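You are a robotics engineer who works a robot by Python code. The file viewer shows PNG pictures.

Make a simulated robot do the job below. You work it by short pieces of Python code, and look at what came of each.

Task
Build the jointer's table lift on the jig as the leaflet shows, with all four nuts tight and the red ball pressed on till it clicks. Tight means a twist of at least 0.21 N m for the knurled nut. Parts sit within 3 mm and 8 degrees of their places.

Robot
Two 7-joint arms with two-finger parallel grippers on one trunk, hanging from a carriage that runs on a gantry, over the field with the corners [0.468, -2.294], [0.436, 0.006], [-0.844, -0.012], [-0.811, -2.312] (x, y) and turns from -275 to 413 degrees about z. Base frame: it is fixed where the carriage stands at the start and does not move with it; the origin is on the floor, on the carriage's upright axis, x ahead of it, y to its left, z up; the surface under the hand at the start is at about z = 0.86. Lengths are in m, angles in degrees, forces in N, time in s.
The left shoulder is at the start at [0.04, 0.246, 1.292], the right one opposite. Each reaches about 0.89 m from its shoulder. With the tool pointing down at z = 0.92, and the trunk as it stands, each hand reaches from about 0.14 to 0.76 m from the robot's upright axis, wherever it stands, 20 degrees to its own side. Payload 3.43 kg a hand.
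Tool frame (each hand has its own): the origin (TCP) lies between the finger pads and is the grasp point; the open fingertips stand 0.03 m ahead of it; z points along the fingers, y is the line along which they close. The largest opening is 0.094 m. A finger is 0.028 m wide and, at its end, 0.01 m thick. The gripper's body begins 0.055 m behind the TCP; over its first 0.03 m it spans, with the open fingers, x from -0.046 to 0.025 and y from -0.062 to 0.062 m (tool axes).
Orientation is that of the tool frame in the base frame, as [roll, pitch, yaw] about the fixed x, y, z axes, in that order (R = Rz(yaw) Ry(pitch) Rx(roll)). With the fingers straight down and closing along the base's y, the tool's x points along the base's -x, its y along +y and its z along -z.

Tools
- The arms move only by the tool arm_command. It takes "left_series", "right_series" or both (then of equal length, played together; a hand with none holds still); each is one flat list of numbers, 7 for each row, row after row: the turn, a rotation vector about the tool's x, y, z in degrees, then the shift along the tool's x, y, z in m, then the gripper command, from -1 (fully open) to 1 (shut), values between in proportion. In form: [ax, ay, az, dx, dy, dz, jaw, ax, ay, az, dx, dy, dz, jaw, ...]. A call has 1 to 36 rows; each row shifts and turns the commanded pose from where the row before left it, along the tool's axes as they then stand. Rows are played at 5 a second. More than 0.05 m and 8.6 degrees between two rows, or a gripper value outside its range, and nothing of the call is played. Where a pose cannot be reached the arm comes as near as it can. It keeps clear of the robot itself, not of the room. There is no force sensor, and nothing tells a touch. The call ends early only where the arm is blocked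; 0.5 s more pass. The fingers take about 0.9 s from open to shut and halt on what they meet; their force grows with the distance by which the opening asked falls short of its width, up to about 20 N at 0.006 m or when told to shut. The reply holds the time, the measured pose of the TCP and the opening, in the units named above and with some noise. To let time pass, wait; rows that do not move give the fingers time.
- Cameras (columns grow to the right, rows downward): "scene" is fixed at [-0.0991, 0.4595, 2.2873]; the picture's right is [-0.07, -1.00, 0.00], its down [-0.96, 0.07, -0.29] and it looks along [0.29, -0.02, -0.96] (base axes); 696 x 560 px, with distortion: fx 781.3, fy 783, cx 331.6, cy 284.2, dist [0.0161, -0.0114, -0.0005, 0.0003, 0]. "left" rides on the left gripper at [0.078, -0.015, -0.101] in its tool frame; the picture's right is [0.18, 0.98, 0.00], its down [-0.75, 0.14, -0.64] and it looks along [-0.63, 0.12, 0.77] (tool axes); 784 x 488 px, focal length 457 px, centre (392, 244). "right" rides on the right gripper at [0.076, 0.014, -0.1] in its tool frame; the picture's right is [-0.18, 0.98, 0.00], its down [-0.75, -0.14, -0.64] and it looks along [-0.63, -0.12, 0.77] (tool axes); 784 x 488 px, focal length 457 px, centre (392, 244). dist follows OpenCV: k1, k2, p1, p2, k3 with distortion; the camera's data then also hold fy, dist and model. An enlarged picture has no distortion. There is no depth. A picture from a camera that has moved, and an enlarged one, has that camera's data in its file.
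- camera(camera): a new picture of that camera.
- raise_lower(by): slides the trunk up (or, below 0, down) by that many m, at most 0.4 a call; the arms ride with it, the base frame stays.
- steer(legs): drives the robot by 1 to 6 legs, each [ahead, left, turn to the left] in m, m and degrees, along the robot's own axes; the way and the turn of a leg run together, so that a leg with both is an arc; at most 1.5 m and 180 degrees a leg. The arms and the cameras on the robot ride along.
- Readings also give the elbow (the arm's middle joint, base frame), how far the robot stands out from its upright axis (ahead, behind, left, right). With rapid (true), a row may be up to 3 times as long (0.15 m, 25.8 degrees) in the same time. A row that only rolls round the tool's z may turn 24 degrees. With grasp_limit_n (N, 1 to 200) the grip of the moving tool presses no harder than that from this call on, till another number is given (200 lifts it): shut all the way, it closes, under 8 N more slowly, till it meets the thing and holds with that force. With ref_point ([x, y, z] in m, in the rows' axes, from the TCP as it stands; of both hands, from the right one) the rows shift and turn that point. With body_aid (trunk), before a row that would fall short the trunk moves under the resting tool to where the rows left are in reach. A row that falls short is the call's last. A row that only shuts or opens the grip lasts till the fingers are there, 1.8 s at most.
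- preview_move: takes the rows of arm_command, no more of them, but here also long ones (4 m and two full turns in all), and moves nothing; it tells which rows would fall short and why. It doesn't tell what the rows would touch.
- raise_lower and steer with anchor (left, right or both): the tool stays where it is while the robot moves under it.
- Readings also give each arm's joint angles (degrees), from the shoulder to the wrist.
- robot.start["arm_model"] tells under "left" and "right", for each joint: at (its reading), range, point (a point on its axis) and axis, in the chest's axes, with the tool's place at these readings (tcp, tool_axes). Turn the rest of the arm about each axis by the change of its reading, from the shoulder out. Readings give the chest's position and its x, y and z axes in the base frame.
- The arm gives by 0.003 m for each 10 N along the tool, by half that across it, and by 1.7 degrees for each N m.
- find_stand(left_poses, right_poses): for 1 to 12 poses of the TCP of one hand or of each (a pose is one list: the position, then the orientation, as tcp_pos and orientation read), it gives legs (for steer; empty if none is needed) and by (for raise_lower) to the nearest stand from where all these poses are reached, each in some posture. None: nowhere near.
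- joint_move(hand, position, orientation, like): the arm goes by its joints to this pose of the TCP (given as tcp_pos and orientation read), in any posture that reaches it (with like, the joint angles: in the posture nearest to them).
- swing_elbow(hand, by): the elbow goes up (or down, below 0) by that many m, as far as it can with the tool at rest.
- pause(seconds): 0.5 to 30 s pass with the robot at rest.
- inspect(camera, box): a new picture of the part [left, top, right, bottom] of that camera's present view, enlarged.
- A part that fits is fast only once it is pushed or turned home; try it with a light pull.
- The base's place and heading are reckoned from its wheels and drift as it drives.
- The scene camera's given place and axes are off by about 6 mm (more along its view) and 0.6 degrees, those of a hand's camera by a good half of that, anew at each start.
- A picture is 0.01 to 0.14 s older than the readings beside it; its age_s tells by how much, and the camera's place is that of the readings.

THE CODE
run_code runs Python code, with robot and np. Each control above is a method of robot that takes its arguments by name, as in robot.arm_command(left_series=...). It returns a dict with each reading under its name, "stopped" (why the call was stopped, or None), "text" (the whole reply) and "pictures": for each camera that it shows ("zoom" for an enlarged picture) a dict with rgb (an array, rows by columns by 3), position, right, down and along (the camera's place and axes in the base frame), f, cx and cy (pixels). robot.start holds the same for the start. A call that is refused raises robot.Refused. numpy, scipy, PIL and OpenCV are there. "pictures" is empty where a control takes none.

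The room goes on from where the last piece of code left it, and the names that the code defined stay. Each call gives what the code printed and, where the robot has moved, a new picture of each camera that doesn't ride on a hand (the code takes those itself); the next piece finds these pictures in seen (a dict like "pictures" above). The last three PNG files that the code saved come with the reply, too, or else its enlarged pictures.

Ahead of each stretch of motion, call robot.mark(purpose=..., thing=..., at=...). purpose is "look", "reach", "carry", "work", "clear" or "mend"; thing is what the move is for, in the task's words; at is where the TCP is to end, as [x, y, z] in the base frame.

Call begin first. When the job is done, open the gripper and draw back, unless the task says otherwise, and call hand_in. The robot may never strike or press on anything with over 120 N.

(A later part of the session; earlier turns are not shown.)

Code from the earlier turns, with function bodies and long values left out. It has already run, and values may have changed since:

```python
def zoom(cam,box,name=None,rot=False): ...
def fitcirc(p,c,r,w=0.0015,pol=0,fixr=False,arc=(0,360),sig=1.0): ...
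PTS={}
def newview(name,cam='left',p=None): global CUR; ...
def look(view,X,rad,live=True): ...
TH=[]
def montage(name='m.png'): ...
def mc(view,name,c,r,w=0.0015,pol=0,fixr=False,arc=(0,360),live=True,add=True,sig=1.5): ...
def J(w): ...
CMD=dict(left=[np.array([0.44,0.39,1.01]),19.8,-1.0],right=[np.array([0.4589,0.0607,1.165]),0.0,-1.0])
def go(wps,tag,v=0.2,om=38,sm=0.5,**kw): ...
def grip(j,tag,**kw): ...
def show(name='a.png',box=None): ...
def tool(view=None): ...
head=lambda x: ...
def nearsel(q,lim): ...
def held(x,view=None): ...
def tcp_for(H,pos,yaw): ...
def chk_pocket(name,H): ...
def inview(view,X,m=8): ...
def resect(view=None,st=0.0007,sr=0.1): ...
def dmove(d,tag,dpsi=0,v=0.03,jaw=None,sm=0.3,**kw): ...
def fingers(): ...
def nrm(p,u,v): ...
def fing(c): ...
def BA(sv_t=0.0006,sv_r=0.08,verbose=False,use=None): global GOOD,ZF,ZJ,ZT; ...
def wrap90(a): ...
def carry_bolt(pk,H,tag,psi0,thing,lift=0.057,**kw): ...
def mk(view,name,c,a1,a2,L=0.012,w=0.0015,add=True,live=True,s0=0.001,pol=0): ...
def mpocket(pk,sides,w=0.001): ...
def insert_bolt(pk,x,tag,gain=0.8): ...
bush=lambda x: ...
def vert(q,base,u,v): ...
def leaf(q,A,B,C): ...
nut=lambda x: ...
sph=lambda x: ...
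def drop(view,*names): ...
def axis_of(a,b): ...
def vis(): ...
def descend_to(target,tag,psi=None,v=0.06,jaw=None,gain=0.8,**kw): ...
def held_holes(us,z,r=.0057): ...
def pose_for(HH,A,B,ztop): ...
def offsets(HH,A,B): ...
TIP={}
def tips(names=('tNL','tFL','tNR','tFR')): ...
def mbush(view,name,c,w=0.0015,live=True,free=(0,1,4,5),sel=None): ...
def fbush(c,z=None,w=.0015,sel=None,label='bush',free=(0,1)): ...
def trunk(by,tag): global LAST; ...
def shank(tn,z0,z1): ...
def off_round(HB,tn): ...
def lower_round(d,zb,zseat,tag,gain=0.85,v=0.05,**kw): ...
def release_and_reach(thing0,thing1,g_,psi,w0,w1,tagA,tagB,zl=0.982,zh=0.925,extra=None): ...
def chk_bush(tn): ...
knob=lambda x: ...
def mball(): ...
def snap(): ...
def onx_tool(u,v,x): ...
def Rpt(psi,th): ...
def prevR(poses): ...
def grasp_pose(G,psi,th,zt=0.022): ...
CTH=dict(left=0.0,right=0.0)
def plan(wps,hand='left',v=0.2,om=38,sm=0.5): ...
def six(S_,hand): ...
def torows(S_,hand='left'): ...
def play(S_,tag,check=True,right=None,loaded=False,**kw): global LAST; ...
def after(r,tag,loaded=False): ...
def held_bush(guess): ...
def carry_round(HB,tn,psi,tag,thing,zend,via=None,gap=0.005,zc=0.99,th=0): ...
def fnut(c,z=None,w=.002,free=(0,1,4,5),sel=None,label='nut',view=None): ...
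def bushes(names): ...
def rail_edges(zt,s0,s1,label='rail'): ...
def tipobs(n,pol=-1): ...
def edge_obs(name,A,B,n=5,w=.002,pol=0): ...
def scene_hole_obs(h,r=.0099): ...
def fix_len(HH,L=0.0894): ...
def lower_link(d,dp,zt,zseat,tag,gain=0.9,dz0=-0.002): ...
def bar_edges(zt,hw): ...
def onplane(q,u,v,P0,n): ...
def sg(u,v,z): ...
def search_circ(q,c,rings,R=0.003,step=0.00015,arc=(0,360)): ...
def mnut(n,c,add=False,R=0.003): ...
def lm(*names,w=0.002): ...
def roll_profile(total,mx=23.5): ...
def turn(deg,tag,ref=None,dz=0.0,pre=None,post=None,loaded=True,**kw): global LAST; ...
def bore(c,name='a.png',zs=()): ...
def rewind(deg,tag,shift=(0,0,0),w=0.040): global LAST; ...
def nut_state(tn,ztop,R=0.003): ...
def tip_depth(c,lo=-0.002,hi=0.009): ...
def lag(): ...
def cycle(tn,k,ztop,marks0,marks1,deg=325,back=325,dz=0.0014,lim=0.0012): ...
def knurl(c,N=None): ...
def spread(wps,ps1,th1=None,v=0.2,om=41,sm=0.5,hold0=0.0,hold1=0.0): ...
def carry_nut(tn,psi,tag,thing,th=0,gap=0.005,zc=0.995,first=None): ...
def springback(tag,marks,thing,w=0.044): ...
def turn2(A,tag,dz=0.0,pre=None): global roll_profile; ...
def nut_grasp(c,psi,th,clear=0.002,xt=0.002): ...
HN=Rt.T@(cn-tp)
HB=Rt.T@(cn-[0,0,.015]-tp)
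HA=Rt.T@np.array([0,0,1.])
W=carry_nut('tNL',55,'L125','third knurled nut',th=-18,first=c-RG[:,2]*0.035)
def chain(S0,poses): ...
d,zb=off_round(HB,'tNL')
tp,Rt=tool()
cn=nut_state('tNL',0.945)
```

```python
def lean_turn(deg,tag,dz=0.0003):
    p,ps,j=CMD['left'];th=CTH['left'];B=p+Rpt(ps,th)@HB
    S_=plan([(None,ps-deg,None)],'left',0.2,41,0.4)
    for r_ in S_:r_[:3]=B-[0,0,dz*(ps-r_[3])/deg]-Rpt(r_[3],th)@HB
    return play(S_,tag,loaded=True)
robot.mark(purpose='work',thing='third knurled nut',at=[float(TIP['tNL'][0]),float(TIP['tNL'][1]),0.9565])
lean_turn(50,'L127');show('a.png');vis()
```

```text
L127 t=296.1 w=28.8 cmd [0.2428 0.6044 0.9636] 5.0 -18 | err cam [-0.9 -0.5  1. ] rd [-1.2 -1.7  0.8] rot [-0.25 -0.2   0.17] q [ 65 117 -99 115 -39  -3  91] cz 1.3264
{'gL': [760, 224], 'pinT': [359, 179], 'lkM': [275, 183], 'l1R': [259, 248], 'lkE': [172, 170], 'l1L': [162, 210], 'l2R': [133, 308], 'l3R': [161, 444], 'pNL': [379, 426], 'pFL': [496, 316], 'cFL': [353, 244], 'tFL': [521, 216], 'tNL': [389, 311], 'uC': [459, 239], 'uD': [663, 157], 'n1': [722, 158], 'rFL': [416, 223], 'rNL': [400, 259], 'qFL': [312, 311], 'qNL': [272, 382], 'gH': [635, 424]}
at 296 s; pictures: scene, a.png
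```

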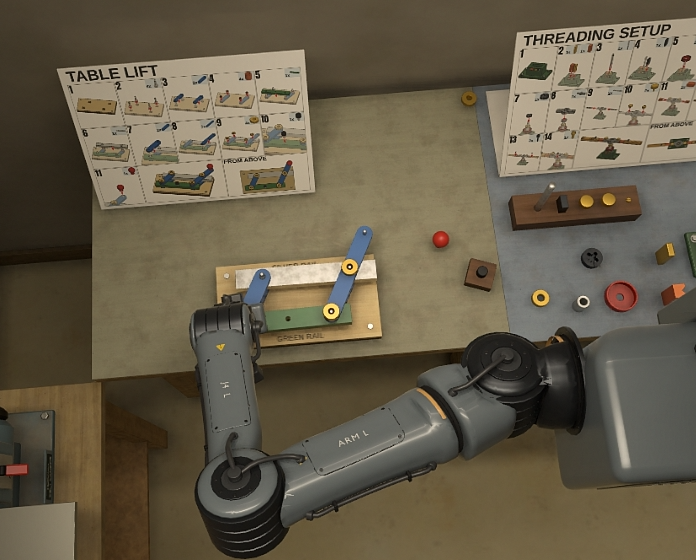

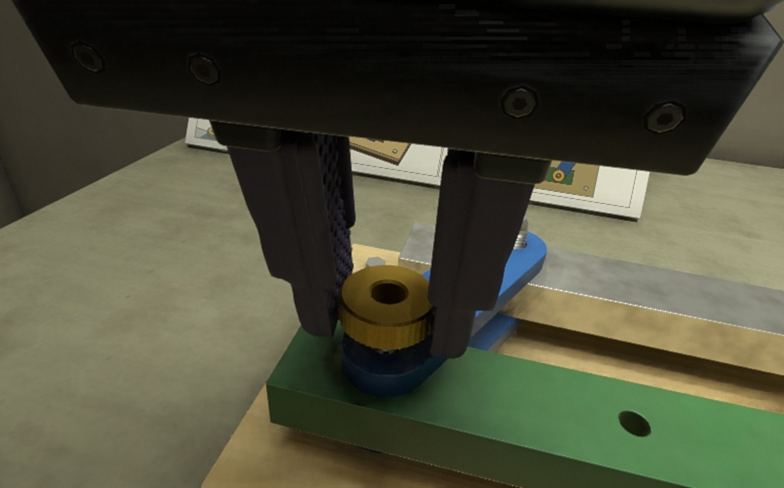

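```python
TH.clear();lm('gH','qNL');cn=nut_state('tNL',0.9448);tp,Rt=tool();print(np.round(Rt.T@(cn-tp)*1e3,2))
def straighten(tn,psi,tag,ztop,err,w=0.042):
    p,ps,j=CMD['left'];th=CTH['left'];N0=p+Rpt(ps,th)@HN;N1=np.r_[TIP[tn][:2],ztop]-err;H1=np.array([0,0,0.0173])
    S_=plan([(None,(psi,0),None)],'left',0.2,41,0.4)
    for r_ in S_:
        f=(r_[3]-ps)/(psi-ps);r_[:3]=N0+(N1-N0)*f-Rpt(r_[3],r_[5])@(HN+(H1-HN)*f);r_[4]=J(w)
    return play(np.r_[[np.r_[p,ps,J(w),th]],S_],tag)
straighten('tNL',70,'L128',0.9449,np.array([-0.0016,-0.0016,0]));show('a.png');vis()
```

```text
L127 gH [0.2493 0.5224 0.9139] d 9.54 res 0.040 n 90
L127 qNL [0.2283 0.6371 0.9139] res [0.026 0.025]
resect L127 {'gH': 1.5, 'qNL': 1.7} shift [ 1.58 -0.81 -1.33] rot [-0.01 -0.09  0.14] | tool-cmd [ 0.6  -2.12 -0.41] dpsi 0.09 tilt [17.83  1.38]
L127 nut [0.2487 0.6022 0.9448] res 0.021 n 41
nut top by the bolt axis 0.9452, sideways 0.86 mm; at 0.9448 in tool [ 0.72 -0.44 19.13]
[ 0.72 -0.44 19.13]
L128 t=299.2 w=41.8 cmd [0.2496 0.6046 0.9622] 70.0 0 | err cam [-2.  -1.6 -0.2] rd [-1.  -1.5  0.6] rot [0.13 0.12 0.01] q [ 68 104 -92 106 -66  -1 161] cz 1.3259
{'pinT': [733, 188], 'lkM': [646, 134], 'l1R': [538, 184], 'lkE': [577, 69], 'l1L': [521, 101], 'l2L': [396, 87], 'l2R': [410, 163], 'l3L': [325, 148], 'l3R': [319, 254], 'pNL': [389, 377], 'pFL': [618, 441], 'cFL': [603, 245], 'tFL': [699, 376], 'tNL': [387, 301], 'cNL': [286, 292], 'uC': [755, 348], 'rFL': [634, 275], 'rNL': [548, 288], 'qFL': [416, 257], 'qNL': [327, 271]}
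at 299 s; pictures: scene, a.png
```

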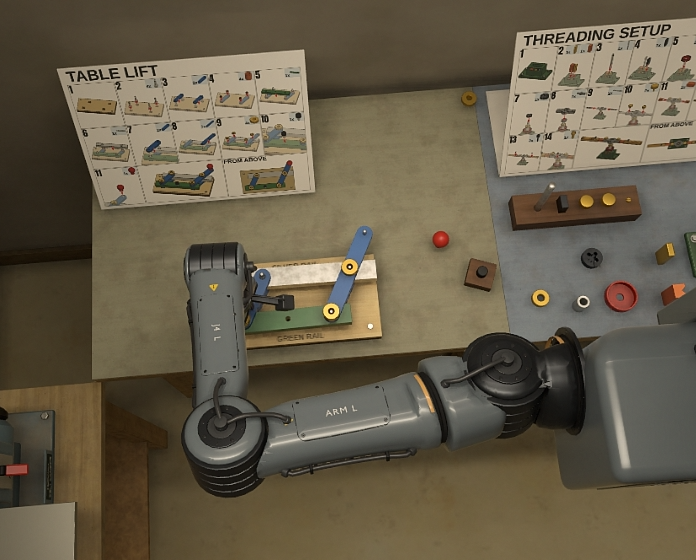

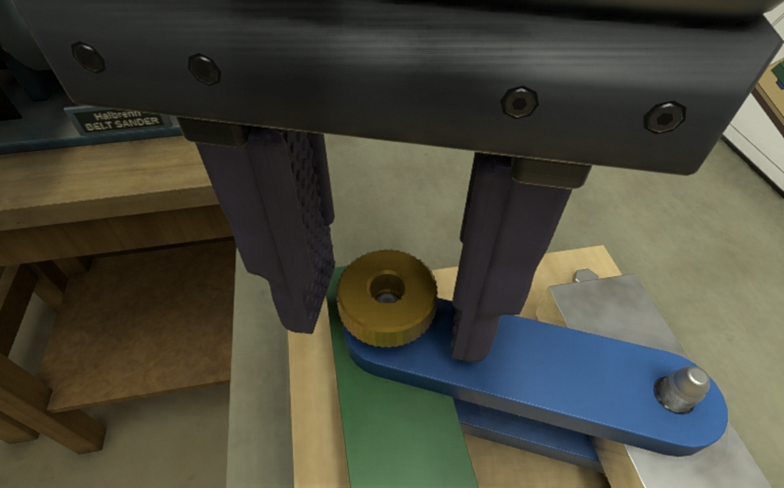

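```python
TH.clear();lm('cFL','tFL','rFL');cn=nut_state('tNL',0.9449);tip_depth(cn);tp,Rt=tool();print((cn-tp)*1e3,(cn-TIP['tNL'])*1e3);montage()
print(robot.preview_move(left_series=[0,0,80,0,0,0,1]*4)['text'])
```

```text
L128 cFL [0.3676 0.6547 0.88  ] res [0.01  0.008]
L128 tFL [0.06 0.05 0.  ] 61
L128 rFL [0.348  0.6147 0.9139] res [0.064 0.026]
resect L128 {'cFL': 1.3, 'tFL': 0.1, 'rFL': 4.9} shift [ 0.05 -0.15 -0.06] rot [-0.02  0.04 -0.02] | tool-cmd [-1.24 -1.34  0.11] dpsi 0.05 tilt [-0.11  0.13]
L128 nut [0.2481 0.6031 0.9449] res 0.025 n 70
nut top by the bolt axis 0.9451, sideways 0.04 mm; at 0.9449 in tool [ 0.25  0.18 17.41]
tip depth 7.25 mm
[ -0.2914  -0.1292 -17.4115] [0.0636 0.1337 7.3   ]
every row is in reach
at 299 s; pictures: scene, m.png
```

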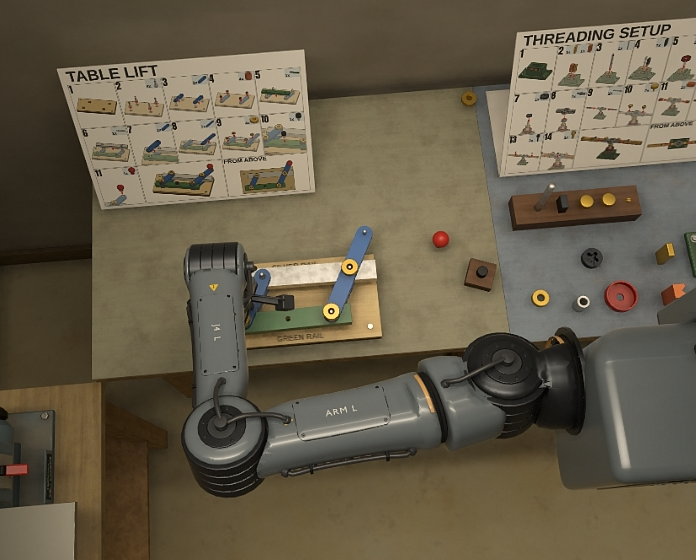

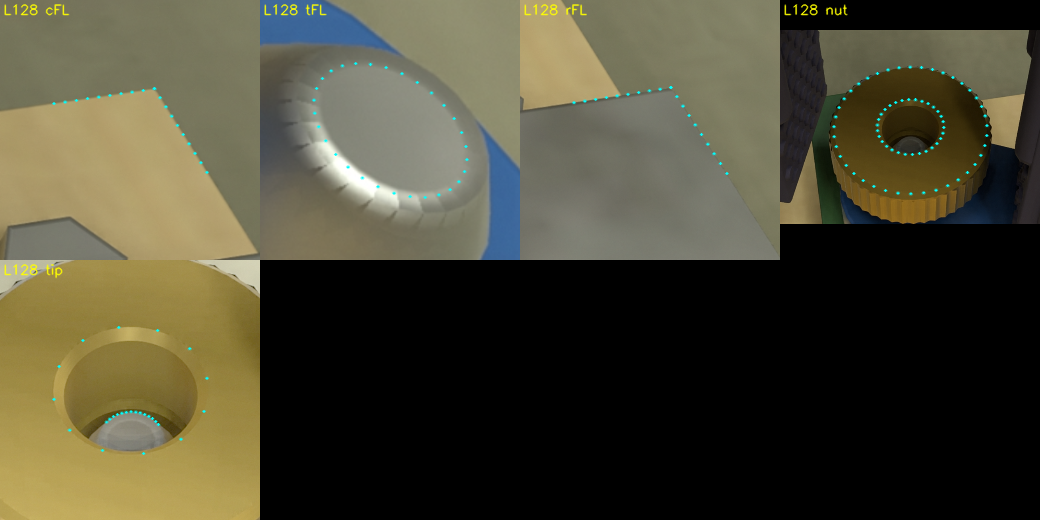

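```python
drop(CUR,'rFL')
turn(320,'L129',dz=0.0016,pre=[(np.zeros(3),1)]);show('a.png');vis()
```

```text
L129 t=303.2 w=29.2 cmd [0.2496 0.6046 0.9606] -250.0 0 | err cam [-1.7 -3.2  0.5] rd [-3.8 -0.4 -0.4] rot [0.19 0.16 0.13] q [  43  106  -74  108  -59    2 -156] cz 1.3216
{'l1R': [708, 308], 'l1L': [765, 212], 'l2L': [623, 134], 'l2R': [575, 211], 'l3L': [505, 158], 'l3R': [428, 243], 'pNL': [392, 377], 'cFL': [728, 417], 'tNL': [392, 298], 'cNL': [372, 255], 'rFL': [705, 462], 'rNL': [583, 401], 'qFL': [476, 287], 'qNL': [393, 252]}
at 303 s; pictures: scene, a.png
```

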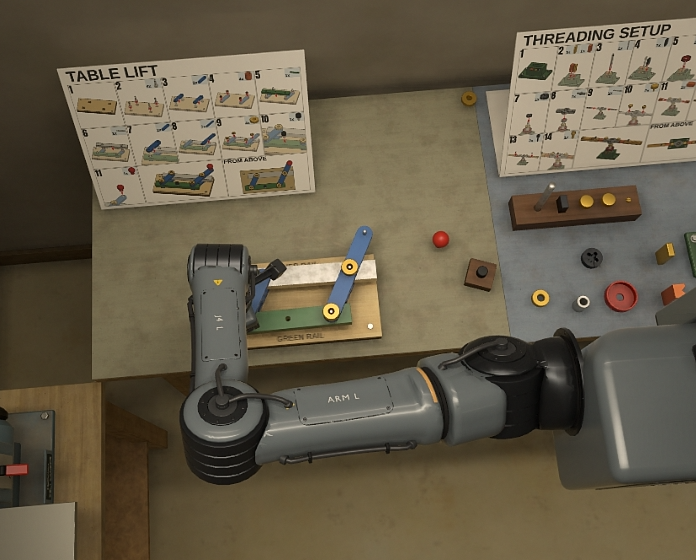

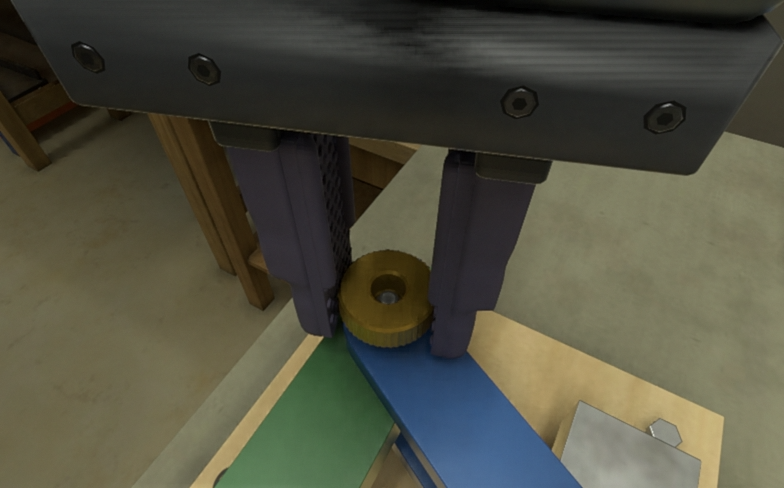

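```python
TH.clear();m0=('cFL','tFL');m1=('cFL','rNL')
lm(*m1);cn=nut_state('tNL',0.9435);z=tip_depth(cn);lag();montage()
assert 5.5<z*1e3<6.3
z=cycle('tNL',130,0.9376+z,m0,m1,320,320,lim=0.0016)
assert 4.2<z*1e3<5.0
z=cycle('tNL',132,0.9376+z,m0,m1,320,320,lim=0.0016);montage()
```

```text
L129 cFL [0.3663 0.654  0.88  ] res [0.008 0.013]
L129 rNL [0.3111 0.6137 0.9139] res [0.024 0.035]
resect L129 {'cFL': 1.7, 'rNL': 1.8} shift [ 0.85 -0.11  0.28] rot [-0.04 -0.04 -0.13] | tool-cmd [-1.86 -1.82  0.36] dpsi 0.20 tilt [-0.08  0.28]
L129 nut [0.2479 0.6026 0.9435] res 0.028 n 74
nut top by the bolt axis 0.9431, sideways 0.23 mm; at 0.9435 in tool [ 0.28 -0.14 17.46]
tip depth 5.85 mm
yaw lag cam/reading/resected [0.16 0.1  0.2 ]
L130 t=307.1 w=40.1 cmd [0.2496 0.6046 0.9606] 70.0 0 | err cam [-3.7 -2.2 -1.3] rd [-2.2 -0.5 -0.7] rot [0.21 0.28 0.23] q [ 66 105 -90 106 -66  -1 162] cz 1.3231
L130 cFL [0.3673 0.6552 0.88  ] res [0.012 0.007]
L130 tFL [-0.37  0.87  0.  ] 60
resect L130 {'cFL': 1.0, 'tFL': 0.2} shift [-0.14 -1.27  0.68] rot [-0.04  0.04 -0.03] | tool-cmd [-2.57 -2.28 -0.05] dpsi 0.23 tilt [-0.23  0.21]
L130 nut [0.2478 0.6033 0.9435] res 0.024 n 60
nut top by the bolt axis 0.9439, sideways 0.21 mm; at 0.9435 in tool [-1.17 -0.51 17.1 ]
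tip depth 5.90 mm
L131 t=311.2 w=28.7 cmd [0.2496 0.6046 0.9592] -250.0 0 | err cam [-1.2 -3.2 -0.1] rd [-1.8 -1.2  0. ] rot [0.04 0.44 0.05] q [  44  105  -74  107  -60    2 -156] cz 1.3223
L131 cFL [0.3672 0.6549 0.88  ] res [0.007 0.017]
L131 rNL [0.3119 0.6145 0.9139] res [0.022 0.019]
resect L131 {'cFL': 1.5, 'rNL': 1.9} shift [ 0.18 -0.66  0.02] rot [-0.02 -0.01 -0.1 ] | tool-cmd [-1.33 -2.82  0.01] dpsi 0.12 tilt [-0.38  0.09]
L131 nut [0.2479 0.6028 0.9421] res 0.027 n 72
nut top by the bolt axis 0.9420, sideways 0.22 mm; at 0.9421 in tool [-1.08 -0.06 17.17]
tip depth 4.55 mm
yaw lag cam/reading/resected [0.1  0.   0.12]
L132 t=315.3 w=40.5 cmd [0.2496 0.6046 0.9592] 70.0 0 | err cam [-1.4 -2.4  0.4] rd [-3.  -0.4  0. ] rot [0.26 0.01 0.44] q [ 68 104 -93 106 -65  -2 162] cz 1.3273
L132 cFL [0.3688 0.6553 0.88  ] res [0.013 0.009]
L132 tFL [1.31 0.53 0.  ] 62
resect L132 {'cFL': 0.6, 'tFL': 0.1} shift [-1.   -0.58 -0.25] rot [-0.04  0.05  0.01] | tool-cmd [-2.84 -1.59 -0.03] dpsi 0.38 tilt [-0.05  0.26]
L132 nut [0.2481 0.6034 0.9421] res 0.020 n 58
nut top by the bolt axis 0.9427, sideways 0.02 mm; at 0.9421 in tool [-0.74 -1.12 17.02]
tip depth 4.55 mm
L133 t=319.4 w=28.8 cmd [0.2496 0.6046 0.9578] -250.0 0 | err cam [-1.2 -2.1 -0.6] rd [-2.5  0.5  0.8] rot [-0.16  0.11  0.23] q [  44  105  -75  107  -59    2 -156] cz 1.3233
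L133 cFL [0.3672 0.6556 0.88  ] res [0.011 0.014]
L133 rNL [0.3118 0.6153 0.9139] res [0.023 0.024]
resect L133 {'cFL': 1.7, 'rNL': 2.7} shift [ 0.24 -1.12 -0.15] rot [ 0.01 -0.01 -0.1 ] | tool-cmd [-1.61 -1.89 -0.07] dpsi 0.30 tilt [-0.05 -0.13]
L133 nut [0.2479 0.6031 0.9407] res 0.029 n 75
nut top by the bolt axis 0.9410, sideways 0.01 mm; at 0.9407 in tool [-0.47 -0.12 16.97]
tip depth 3.25 mm
yaw lag cam/reading/resected [0.15 0.3  0.3 ]
at 319 s; pictures: scene, m.png
```

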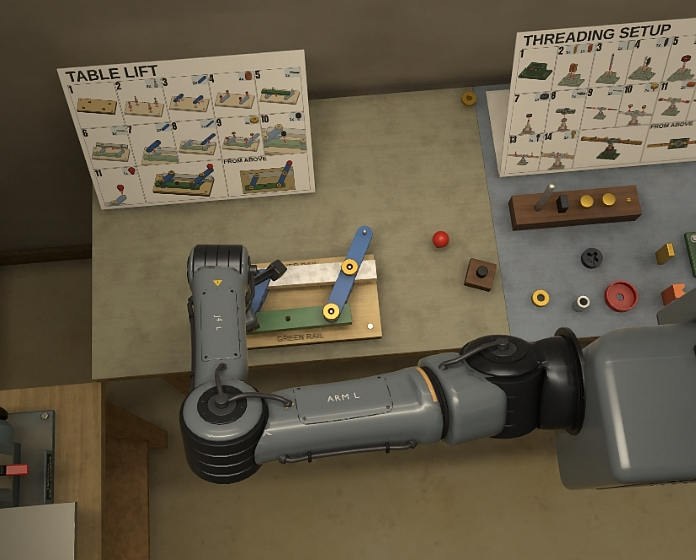

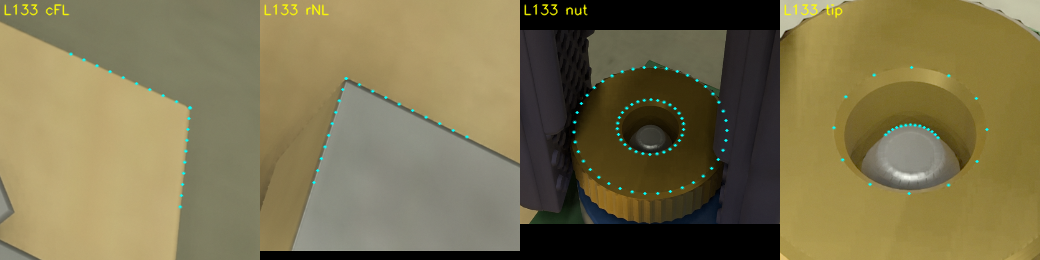

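```python
z=cycle('tNL',134,0.9376+z,m0,m1,320,320,dz=0.0013,lim=0.0018)
assert 1.6<z*1e3<2.2
rewind(320,'L136');TH.clear();lm(*m0);cn=nut_state('tNL',0.9376+z);tip_depth(cn);tp,Rt=tool();e=cn-tp;print('e',e*1e3);montage()
```

```text
L134 t=323.2 w=40.3 cmd [0.2496 0.6046 0.9578] 70.0 0 | err cam [-1.6 -2.3  0.8] rd [-1.6 -1.3  0.4] rot [0.15 0.21 0.34] q [ 69 104 -93 106 -66  -2 162] cz 1.3254
L134 cFL [0.3677 0.655  0.88  ] res [0.014 0.008]
L134 tFL [0.1  0.61 0.  ] 61
resect L134 {'cFL': 0.9, 'tFL': 0.2} shift [-0.46 -1.    0.51] rot [-0.06  0.05 -0.03] | tool-cmd [-1.86 -2.33  1.09] dpsi 0.33 tilt [-0.18  0.18]
L134 nut [0.2479 0.6033 0.9408] res 0.020 n 60
nut top by the bolt axis 0.9413, sideways 0.20 mm; at 0.9408 in tool [-0.99  0.18 18.04]
tip depth 3.20 mm
L135 t=327.4 w=29.1 cmd [0.2496 0.6046 0.9565] -250.0 0 | err cam [-0.8 -2.8  1.1] rd [-2.3 -1.1  1.6] rot [0.01 0.02 0.2 ] q [  46  105  -77  107  -59    2 -156] cz 1.3256
L135 cFL [0.3676 0.6555 0.88  ] res [0.011 0.014]
L135 rNL [0.3121 0.615  0.9139] res [0.018 0.019]
resect L135 {'cFL': 1.3, 'rNL': 1.8} shift [-0.01 -0.92 -0.17] rot [-0.    0.01 -0.08] | tool-cmd [-1.58 -2.86  1.2 ] dpsi 0.26 tilt [0.02 0.03]
L135 nut [0.2477 0.6028 0.9395] res 0.025 n 73
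nut top by the bolt axis 0.9395, sideways 0.35 mm; at 0.9395 in tool [-1.09 -0.07 18.15]
tip depth 1.85 mm
yaw lag cam/reading/resected [0.19 0.2  0.26]
L136 t=331.4 w=40.4 cmd [0.2496 0.6046 0.9565] 70.0 0 | err cam [-2.7 -1.9  0.8] rd [-2.3 -1.2  1.4] rot [0.12 0.26 0.34] q [ 69 104 -93 106 -66  -2 162] cz 1.3241
L136 cFL [0.368  0.6559 0.88  ] res [0.017 0.008]
L136 tFL [0.54 1.18 0.  ] 67
resect L136 {'cFL': 0.7, 'tFL': 0.2} shift [-0.53 -1.23 -0.07] rot [-0.04 -0.01  0.01] | tool-cmd [-2.5  -2.38  0.89] dpsi 0.26 tilt [-0.2   0.14]
L136 nut [0.2478 0.6033 0.9395] res 0.020 n 58
nut top by the bolt axis 0.9399, sideways 0.26 mm; at 0.9395 in tool [-1.29 -0.34 17.94]
tip depth 1.85 mm
e [  0.6927   1.1451 -17.9365]
at 331 s; pictures: scene, m.png
```

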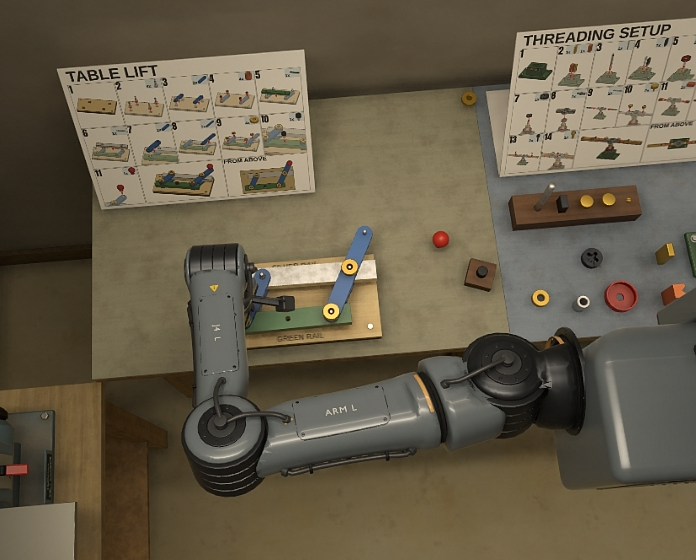

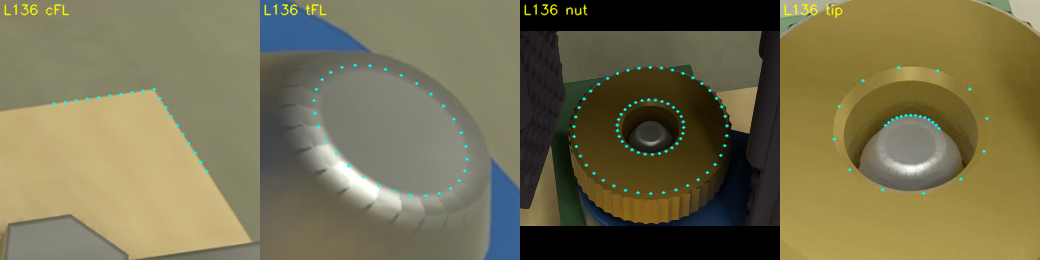

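```python
FIN=[11,21,23,23,23,23,23,21,18,15,13,11,9,7,5,3,2]
turn2(FIN,'L137',dz=0.0005,pre=[(np.array([0.0002,0.0006,-0.0005]),1)]);TH.clear();vis();lag();show('a.png')
```

```text
L137 t=336.1 w=29.5 cmd [0.2498 0.6052 0.9555] -181.0 0 | err cam [ 0.9 -3.4  0.9] rd [-0.4 -1.2  0.2] rot [-0.19 -0.17  0.54] q [ 49 105 -79 107 -60   2 -87] cz 1.321
{'l3R': [580, 355], 'pNL': [391, 366], 'pNR': [29, 311], 'tNL': [390, 282], 'cNL': [516, 299], 'qFL': [487, 386], 'qNL': [487, 291], 'gH': [170, 291]}
yaw lag cam/reading/resected [0.57 0.5  0.54]
at 336 s; pictures: scene, a.png
```

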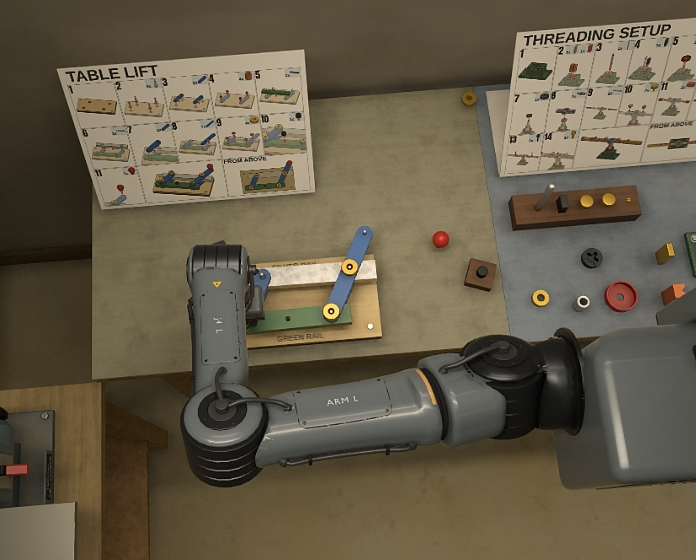

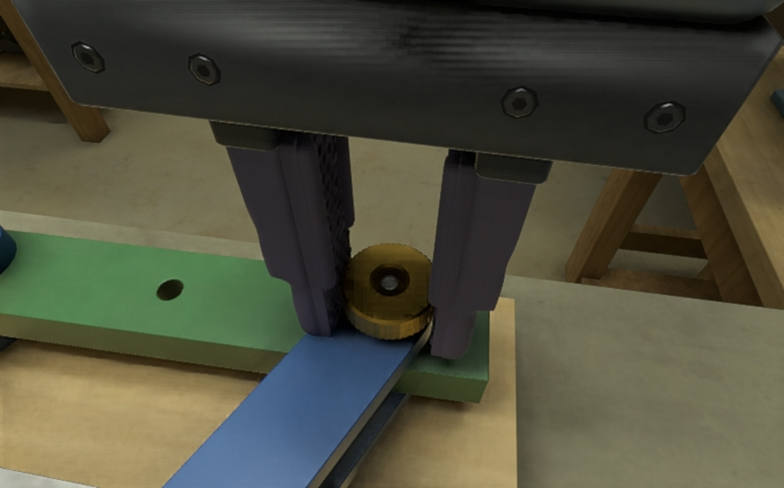

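```python
TH.clear();lm('gH','cNL','qFL');cn=nut_state('tNL',0.9389);tip_depth(cn);knurl(cn,46);lag()
assert abs(np.linalg.norm((cn-TIP['tNL'])[:2]))<0.002
springback('L138',('gH','qFL'),'third knurled nut');cn=nut_state('tNL',0.9389);tip_depth(cn);knurl(cn,46);montage()
```

```text
L137 gH [0.2486 0.5219 0.9139] d 9.58 res 0.045 n 90
L137 cNL [0.2077 0.6521 0.88  ] res [0.02  0.018]
L137 qFL [0.2634 0.6374 0.9139] res [0.031 0.028]
resect L137 {'gH': 0.4, 'cNL': 2.4, 'qFL': 11.0} shift [ 0.7   0.07 -0.07] rot [-0.06 -0.08 -0.05] | tool-cmd [ 0.83 -2.08  0.57] dpsi 0.52 tilt [ 0.1  -0.11]
L137 nut [0.2484 0.6032 0.9389] res 0.030 n 73
nut top by the bolt axis 0.9383, sideways 0.11 mm; at 0.9389 in tool [-2.27 -0.08 17.16]
tip depth 1.40 mm
teeth 46 phase 1.39 deg amp 0.126 mm
yaw lag cam/reading/resected [0.57 0.5  0.52]
L138 t=336.9 w=44.1 cmd [0.2498 0.6052 0.9555] -181.0 0 | err cam [-1.2 -0.3  0.5] rd [-0.7 -0.6  0.2] rot [0.16 0.06 0.1 ] q [ 49 105 -78 107 -60   1 -88] cz 1.321
L138 gH [0.2489 0.5225 0.9139] d 9.57 res 0.042 n 90
L138 qFL [0.2635 0.6377 0.9139] res [0.031 0.032]
resect L138 {'gH': 1.9, 'qFL': 5.0} shift [ 0.59 -0.46 -0.6 ] rot [ 0.01 -0.04  0.23] | tool-cmd [-0.15 -0.71 -0.33] dpsi -0.12 tilt [-0.02  0.02]
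spring-back cam/reading/resected [0.47 0.4  0.65] -> N m [0.28 0.24 0.38]
L138 nut [0.2491 0.6029 0.9389] res 0.043 n 54
nut top by the bolt axis 0.9374, sideways 0.28 mm; at 0.9389 in tool [-0.51  1.58 16.27]
tip depth 1.50 mm
teeth 46 phase 0.82 deg amp 0.127 mm
at 337 s; pictures: scene, m.png
```

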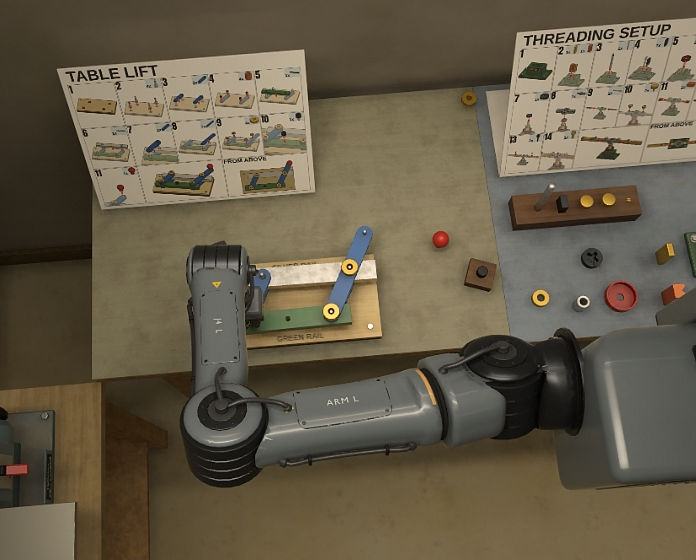

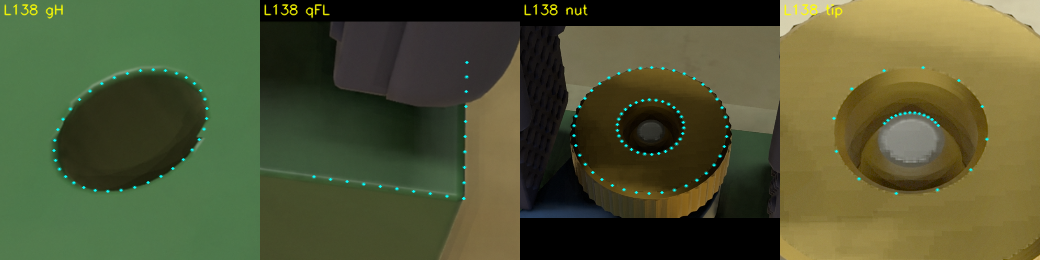

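```python
pG,RG=nut_grasp(PTS['n4'],-48,-25,clear=0.0022,xt=0.003);pH=pG-RG[:,2]*0.037;print(pG,pH)
c=CMD['left'][0]
W=spread([(c+[0,0,0.035],None,0.08),(np.r_[c[:2]+(pH-c)[:2]*0.12,1.0],None,0.18),(np.r_[c[:2]+(pH-c)[:2]*0.7+[0,0.02],0.998],None,0.2),(pH-RG[:,2]*0.04,None,0.16),(pH,None,0.07)],-48,-25,hold0=0.2,hold1=0.8)
S_=plan(W,'left',0.2,41,0.5);print(len(S_));print(np.round(S_,3))
print(robot.preview_move(left_series=chain(S_,[(pG,-48,-25,J(.044))]).ravel().tolist())['text'])
HP=np.array([[x,y,z] for x in(-.025,.025) for y in(-.047,.047) for z in(-.056,-.09)]+[[-.046,y,z] for y in(-.025,.025) for z in(-.056,-.1)]+[[x,y,.029] for x in(-.014,.014) for y in(-.033,.033)]+[[.05*np.cos(a),.05*np.sin(a),z] for a in np.arange(8)*np.pi/4 for z in(-.12,-.2)]+[[x,y,z] for x in(.06,.105) for y in(-.04,.01) for z in(-.085,-.125)])
for r_ in list(six(S_,'left')[-8:])+[np.r_[pG,-48,0,-25]]:
    X=r_[:3]+HP@Rpt(r_[3],r_[5]).T;print('max x %.3f  min y %.3f  min z %.3f'%(X[:,0].max(),X[:,1].min(),X[:,2].min()))
zoom('scene',[420,60,560,200],'z.png')
```

```text
zt 0.0255 corners z [14.0, 2.2]
[0.687  0.1381 0.8928] [0.6766 0.1497 0.9263]
24
[[   0.25     0.605    0.957 -180.459    0.064   -0.102]
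 [   0.25     0.605    0.968 -176.651    0.064   -0.817]
 [   0.251    0.604    0.983 -170.969    0.064   -1.886]
 [   0.265    0.589    0.993 -164.519    0.064   -3.098]
 [   0.289    0.563    0.998 -157.485    0.064   -4.42 ]
 [   0.316    0.536    1.    -150.42     0.064   -5.748]
 [   0.345    0.507    1.    -143.356    0.064   -7.076]
 [   0.373    0.479    0.999 -136.292    0.064   -8.404]
 [   0.402    0.451    0.999 -129.228    0.064   -9.732]
 [   0.431    0.422    0.999 -122.163    0.064  -11.06 ]
 [   0.46     0.394    0.999 -115.099    0.064  -12.387]
 [   0.488    0.366    0.998 -108.035    0.064  -13.715]
 [   0.517    0.337    0.998 -100.97     0.064  -15.043]
 [   0.545    0.309    0.997  -93.906    0.064  -16.371]
 [   0.567    0.284    0.992  -86.842    0.064  -17.699]
 [   0.587    0.259    0.986  -79.777    0.064  -19.027]
 [   0.607    0.235    0.98   -72.713    0.064  -20.355]
 [   0.627    0.21     0.974  -65.649    0.064  -21.683]
 [   0.647    0.185    0.968  -58.594    0.064  -23.009]
 [   0.663    0.165    0.961  -52.813    0.064  -24.095]
 [   0.67     0.158    0.949  -50.491    0.064  -24.532]
 [   0.673    0.153    0.936  -49.087    0.064  -24.796]
 [   0.676    0.15     0.928  -48.135    0.064  -24.975]
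 [   0.677    0.15     0.926  -48.       0.064  -25.   ]]
every row is in reach
max x 0.653  min y 0.203  min z 0.948
max x 0.671  min y 0.175  min z 0.942
max x 0.687  min y 0.147  min z 0.936
max x 0.704  min y 0.126  min z 0.928
max x 0.711  min y 0.117  min z 0.917
max x 0.715  min y 0.113  min z 0.904
max x 0.717  min y 0.110  min z 0.895
max x 0.718  min y 0.109  min z 0.894
max x 0.728  min y 0.097  min z 0.861
at 337 s; pictures: scene, z.png
```

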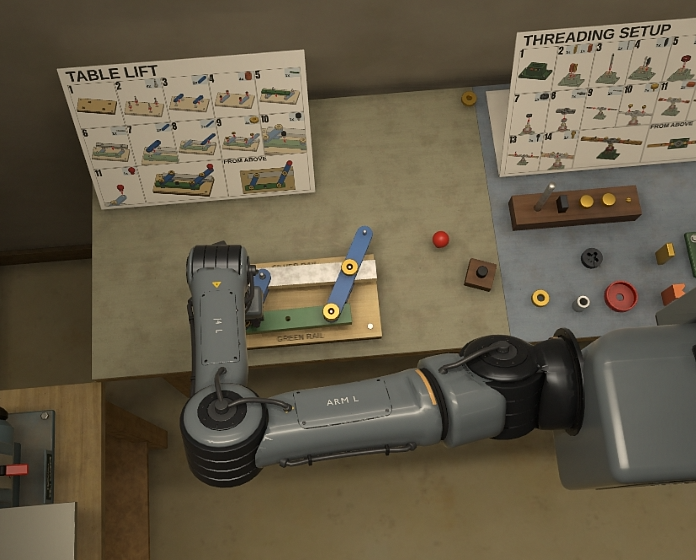

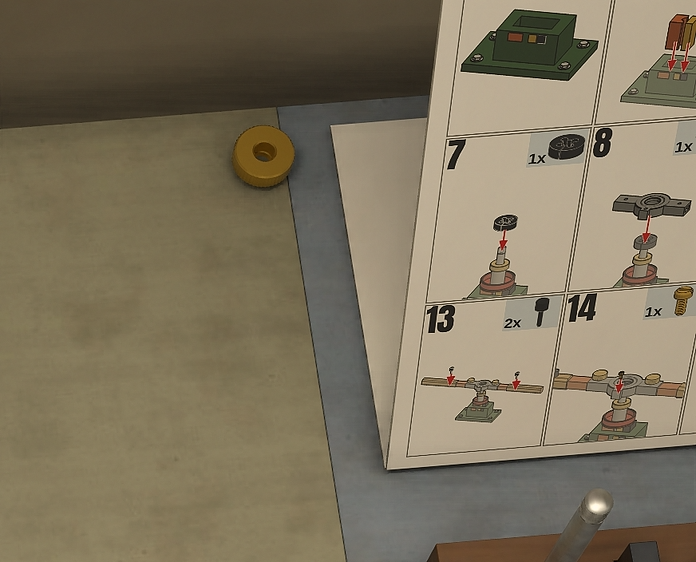

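```python
W[2]=(W[2][0],W[2][1],J(.040),W[2][3])
robot.mark(purpose='reach',thing='fourth knurled nut',at=[float(x) for x in pG])
go(W,'L139',om=41);show('a.png');vis()
```

```text
L139 t=342.5 w=39.8 cmd [0.6766 0.1497 0.9263] -48.0 -25 | err cam [-0.6  1.3 -1.7] rd [-0.3  0.7 -0. ] rot [0.28 0.23 0.17] q [ 75  23 -92  55 -52   1  72] cz 1.3268
{'n4': [389, 348]}
at 342 s; pictures: scene, a.png
```

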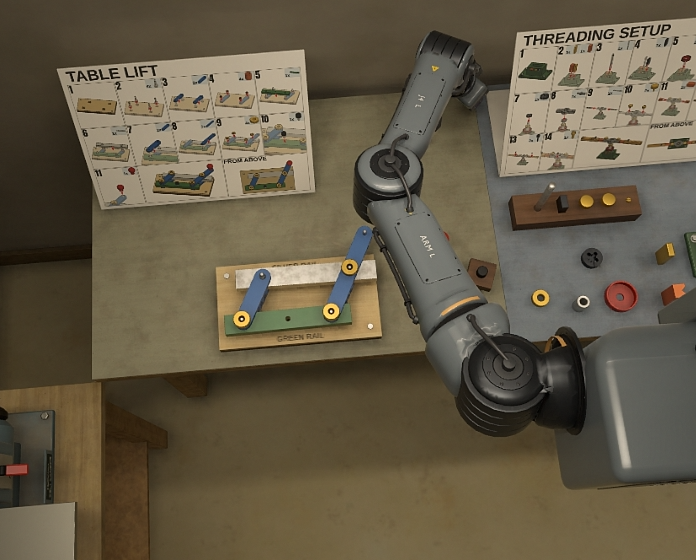

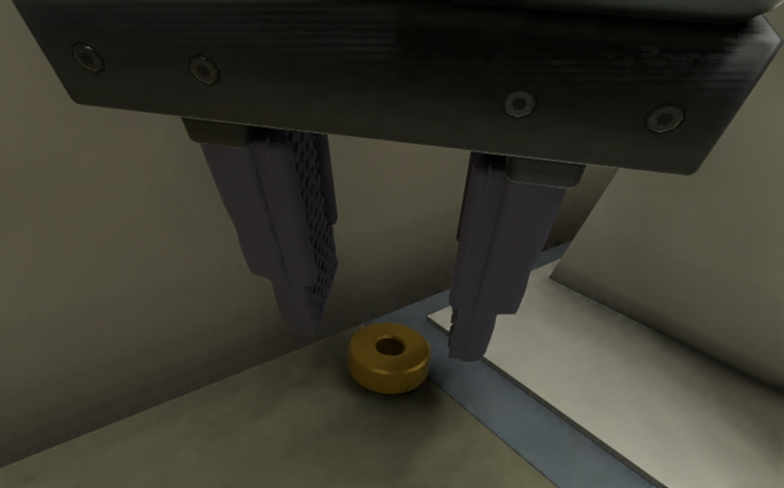

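```python
TH.clear()
c4=mnut('n4',PTS['n4'],False);q=look(CUR,c4,.018);print(fitcirc(q,c4,.00622,.0003,0,False,sig=1.5),PTS['n4'])
T1={k:v.copy() for k,v in TIP.items()};tips()
for k in TIP:print(k,np.round((TIP[k]-T1[k])*1e3,2));PTS[k]=TIP[k].copy()
g=mc('S','gH',PTS['gH'].copy(),.0048,.0012,0,add=False);pg=mc('S','peg',PTS['peg'].copy(),.0019,.001,-1,add=False)
montage();print(tool()[0]-CMD['left'][0])
```

```text
L139 n4 [0.6934 0.131  0.8734] res 0.022 n 73
(array([0.6934, 0.131 , 0.8734]), np.float64(0.006206311820508929), 2.0200732900702532e-05, 73) [0.6924 0.1321 0.8734]
S tNL [0.2482 0.6034 0.9376] d 4.59 res 0.063 n 90
S tFL [0.3292 0.5642 0.9376] d 4.42 res 0.090 n 90
S tNR [0.2509 0.4434 0.9376] d 4.50 res 0.069 n 90
S tFR [0.3311 0.4043 0.9376] d 4.62 res 0.075 n 90
tNL [0.21 0.41 0.  ]
tFL [-0.2   0.06  0.  ]
tNR [-0.05  0.13  0.  ]
tFR [-0.41  0.47  0.  ]
S gH [0.2491 0.5225 0.9139] d 9.81 res 0.077 n 90
S peg [0.3981 0.3712 0.9368] d 4.01 res 0.091 n 87
[-0.0003  0.0008 -0.0007]
at 342 s; pictures: m.png
```

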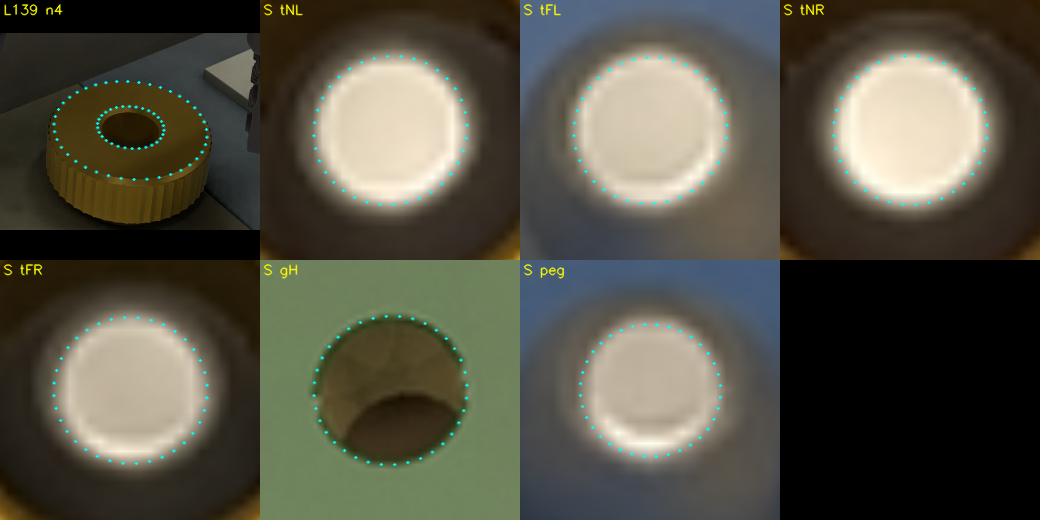

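```python
PTS['gH']=g.copy();PTS['peg']=pg.copy()
pG,RG=nut_grasp(c4*.6+PTS['n4']*.4,-48,-25,clear=0.0023,xt=0.003)
descend_to(pG,'L140',gain=.7)
TH.clear();c4=mnut('n4',c4,False);q=look(CUR,c4,.018);print(fitcirc(q,c4,.00622,.0003,0,False,sig=1.5));tp,Rt=tool();print('knurl centre in tool',np.round(Rt.T@(c4-[0,0,.005]-tp)*1e3,2),tp);show('a.png');montage()
```

```text
zt 0.0256 corners z [14.1, 2.3]
L140 t=343.7 w=39.8 cmd [0.6878 0.1369 0.8929] -48.0 -25 | err cam [-1.2  2.4 -0.7] rd [-1.9  1.4 -0.8] rot [0.18 0.16 0.1 ] q [ 73  17 -94  44 -49   4  69] cz 1.3268
L140 n4 [0.692  0.1319 0.8734] res 0.037 n 47
(array([0.692 , 0.1319, 0.8734]), np.float64(0.006130715914060518), 2.8932661606559645e-05, 78)
knurl centre in tool [ 2.29 -0.35 25.25] [0.6866 0.1384 0.8923]
at 344 s; pictures: scene, a.png, m.png
```

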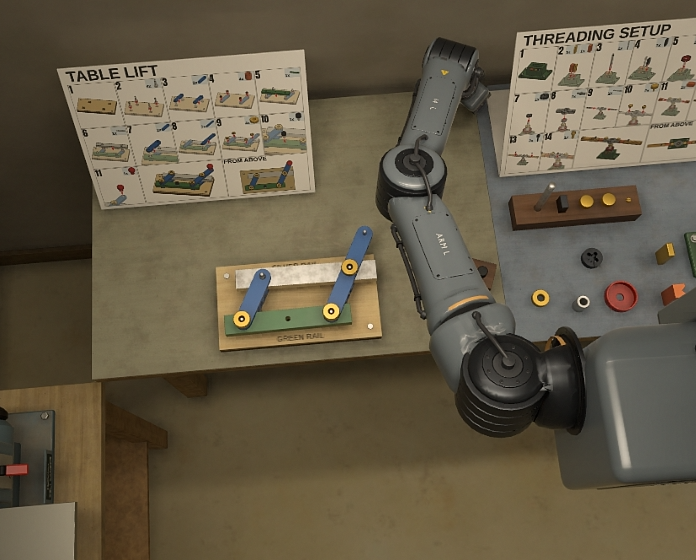

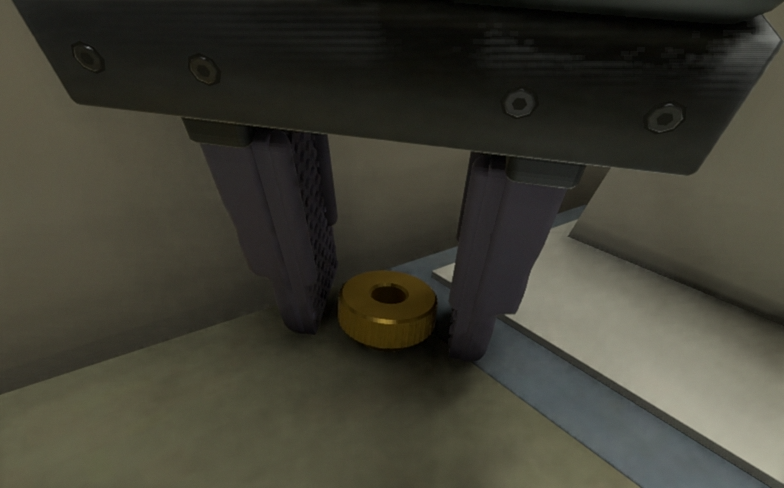

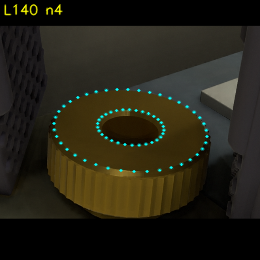

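```python
grip(1,'L141')
TH.clear();tp,Rt=tool();cn=mnut('nut',c4);q=look(CUR,cn,.018);print(fitcirc(q,cn,.00622,.0003,0,False,sig=1.5))
HN=Rt.T@(cn-tp);HB=Rt.T@(cn-[0,0,.015]-tp);HA=Rt.T@np.array([0,0,1.]);print('HN',np.round(HN*1e3,2),'HB',np.round(HB*1e3,2),HA)
show('a.png',[310,220,470,380]);montage()
c=CMD['left'][0]
W=carry_nut('tFL',50,'L142','fourth knurled nut',th=-25,first=c-RG[:,2]*0.05)
S_=plan(W,'left',0.2,41,0.5);print(len(S_))
for r_ in list(six(S_,'left')):
    X=r_[:3]+HP@Rpt(r_[3],r_[5]).T;print(np.round(r_,3),'max x %.3f  min y %.3f max y %.3f min z %.3f'%(X[:,0].max(),X[:,1].min(),X[:,1].max(),X[:,2].min()))
B0=np.r_[TIP['tFL'][:2],0.929]
P=[(B0-Rpt(ps,-25)@HB,ps,-25,1) for ps in(50,25,0)]+[(np.r_[B0[:2],.962],ps,0,1) for ps in(68,0,-80,-160,-250)]
print(robot.preview_move(left_series=chain(S_,P).ravel().tolist())['text'])
```

```text
L141 t=344.5 w=29.1 cmd [0.6878 0.1369 0.8929] -48.0 -25 | err cam [-1.   2.7 -0.8] rd [-1.6  1.8 -0.8] rot [0.18 0.16 0.1 ] q [ 73  17 -94  44 -49   4  69] cz 1.3268
L141 nut [0.6924 0.1322 0.8734] res 0.043 n 49
(array([0.6923, 0.1322, 0.8734]), np.float64(0.00613798104636353), 2.252964637272474e-05, 69)
HN [ 0.11 -0.16 20.74] HB [ 6.41 -0.16 34.36] [-0.4195  0.     -0.9078]
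23
[  0.687   0.137   0.894 -47.839   1.    -25.   ] max x 0.729  min y 0.097 max y 0.254 min z 0.862
[  0.684   0.141   0.906 -46.704   1.    -25.   ] max x 0.725  min y 0.100 max y 0.256 min z 0.873
[  0.679   0.147   0.922 -45.034   1.    -25.   ] max x 0.720  min y 0.106 max y 0.259 min z 0.890
[  0.671   0.156   0.938 -42.566   1.    -25.   ] max x 0.711  min y 0.115 max y 0.264 min z 0.906
[  0.653   0.176   0.953 -37.687   1.    -25.   ] max x 0.693  min y 0.135 max y 0.276 min z 0.921
[  0.633   0.2     0.968 -32.091   1.    -25.   ] max x 0.672  min y 0.159 max y 0.292 min z 0.936
[  0.613   0.223   0.983 -26.493   1.    -25.   ] max x 0.650  min y 0.182 max y 0.307 min z 0.951
[  0.592   0.248   0.993 -20.894   1.    -25.   ] max x 0.627  min y 0.204 max y 0.325 min z 0.961
[  0.57    0.274   0.995 -15.296   1.    -25.   ] max x 0.602  min y 0.228 max y 0.344 min z 0.963
[  0.547   0.299   0.995  -9.698   1.    -25.   ] max x 0.577  min y 0.253 max y 0.363 min z 0.963
[  0.525   0.325   0.995  -4.1     1.    -25.   ] max x 0.552  min y 0.279 max y 0.381 min z 0.963
[  0.502   0.351   0.995   1.499   1.    -25.   ] max x 0.528  min y 0.299 max y 0.400 min z 0.963
[  0.479   0.377   0.995   7.097   1.    -25.   ] max x 0.508  min y 0.317 max y 0.424 min z 0.963
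[  0.457   0.403   0.995  12.695   1.    -25.   ] max x 0.489  min y 0.332 max y 0.449 min z 0.963
[  0.434   0.429   0.995  18.294   1.    -25.   ] max x 0.468  min y 0.345 max y 0.474 min z 0.963
[  0.412   0.455   0.995  23.892   1.    -25.   ] max x 0.448  min y 0.359 max y 0.498 min z 0.963
[  0.389   0.481   0.995  29.49    1.    -25.   ] max x 0.427  min y 0.374 max y 0.522 min z 0.963
[  0.367   0.507   0.995  35.089   1.    -25.   ] max x 0.406  min y 0.390 max y 0.549 min z 0.963
[  0.344   0.533   0.995  40.681   1.    -25.   ] max x 0.385  min y 0.407 max y 0.575 min z 0.963
[  0.327   0.554   0.993  45.513   1.    -25.   ] max x 0.368  min y 0.420 max y 0.594 min z 0.960
[  0.323   0.558   0.984  48.272   1.    -25.   ] max x 0.365  min y 0.421 max y 0.598 min z 0.952
[  0.323   0.558   0.977  49.785   1.    -25.   ] max x 0.365  min y 0.419 max y 0.598 min z 0.945
[  0.323   0.558   0.976  50.      1.    -25.   ] max x 0.365  min y 0.419 max y 0.598 min z 0.944
every row is in reach
at 345 s; pictures: scene, a.png, m.png
```

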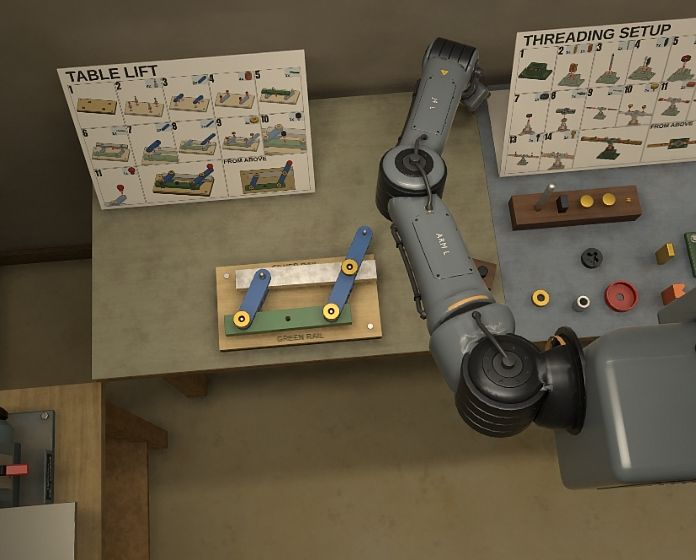

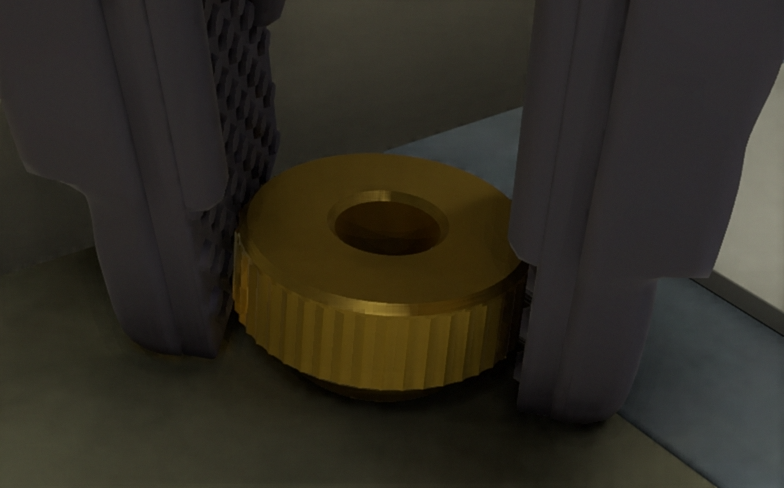

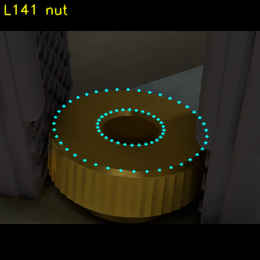

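```python
go(W,'L142',om=41);show('a.png');vis()
```

```text
L142 t=349.4 w=29.1 cmd [0.3235 0.5577 0.9764] 50.0 -25 | err cam [-2.2 -0.8  0.6] rd [-3.1 -0.2  1. ] rot [0.03 0.02 0.15] q [ 65 101 -89 122 -58 -32 156] cz 1.3218
{'pinT': [457, 267], 'lkM': [395, 245], 'l1R': [307, 287], 'lkE': [340, 209], 'l1L': [292, 233], 'l2L': [174, 232], 'l2R': [182, 287], 'l3L': [87, 285], 'l3R': [63, 378], 'pNL': [129, 470], 'pFL': [376, 466], 'cFL': [359, 317], 'tFL': [389, 344], 'tNL': [97, 341], 'uC': [491, 373], 'rFL': [365, 313], 'rNL': [289, 333], 'qFL': [157, 330], 'qNL': [48, 357]}
at 349 s; pictures: scene, a.png
```

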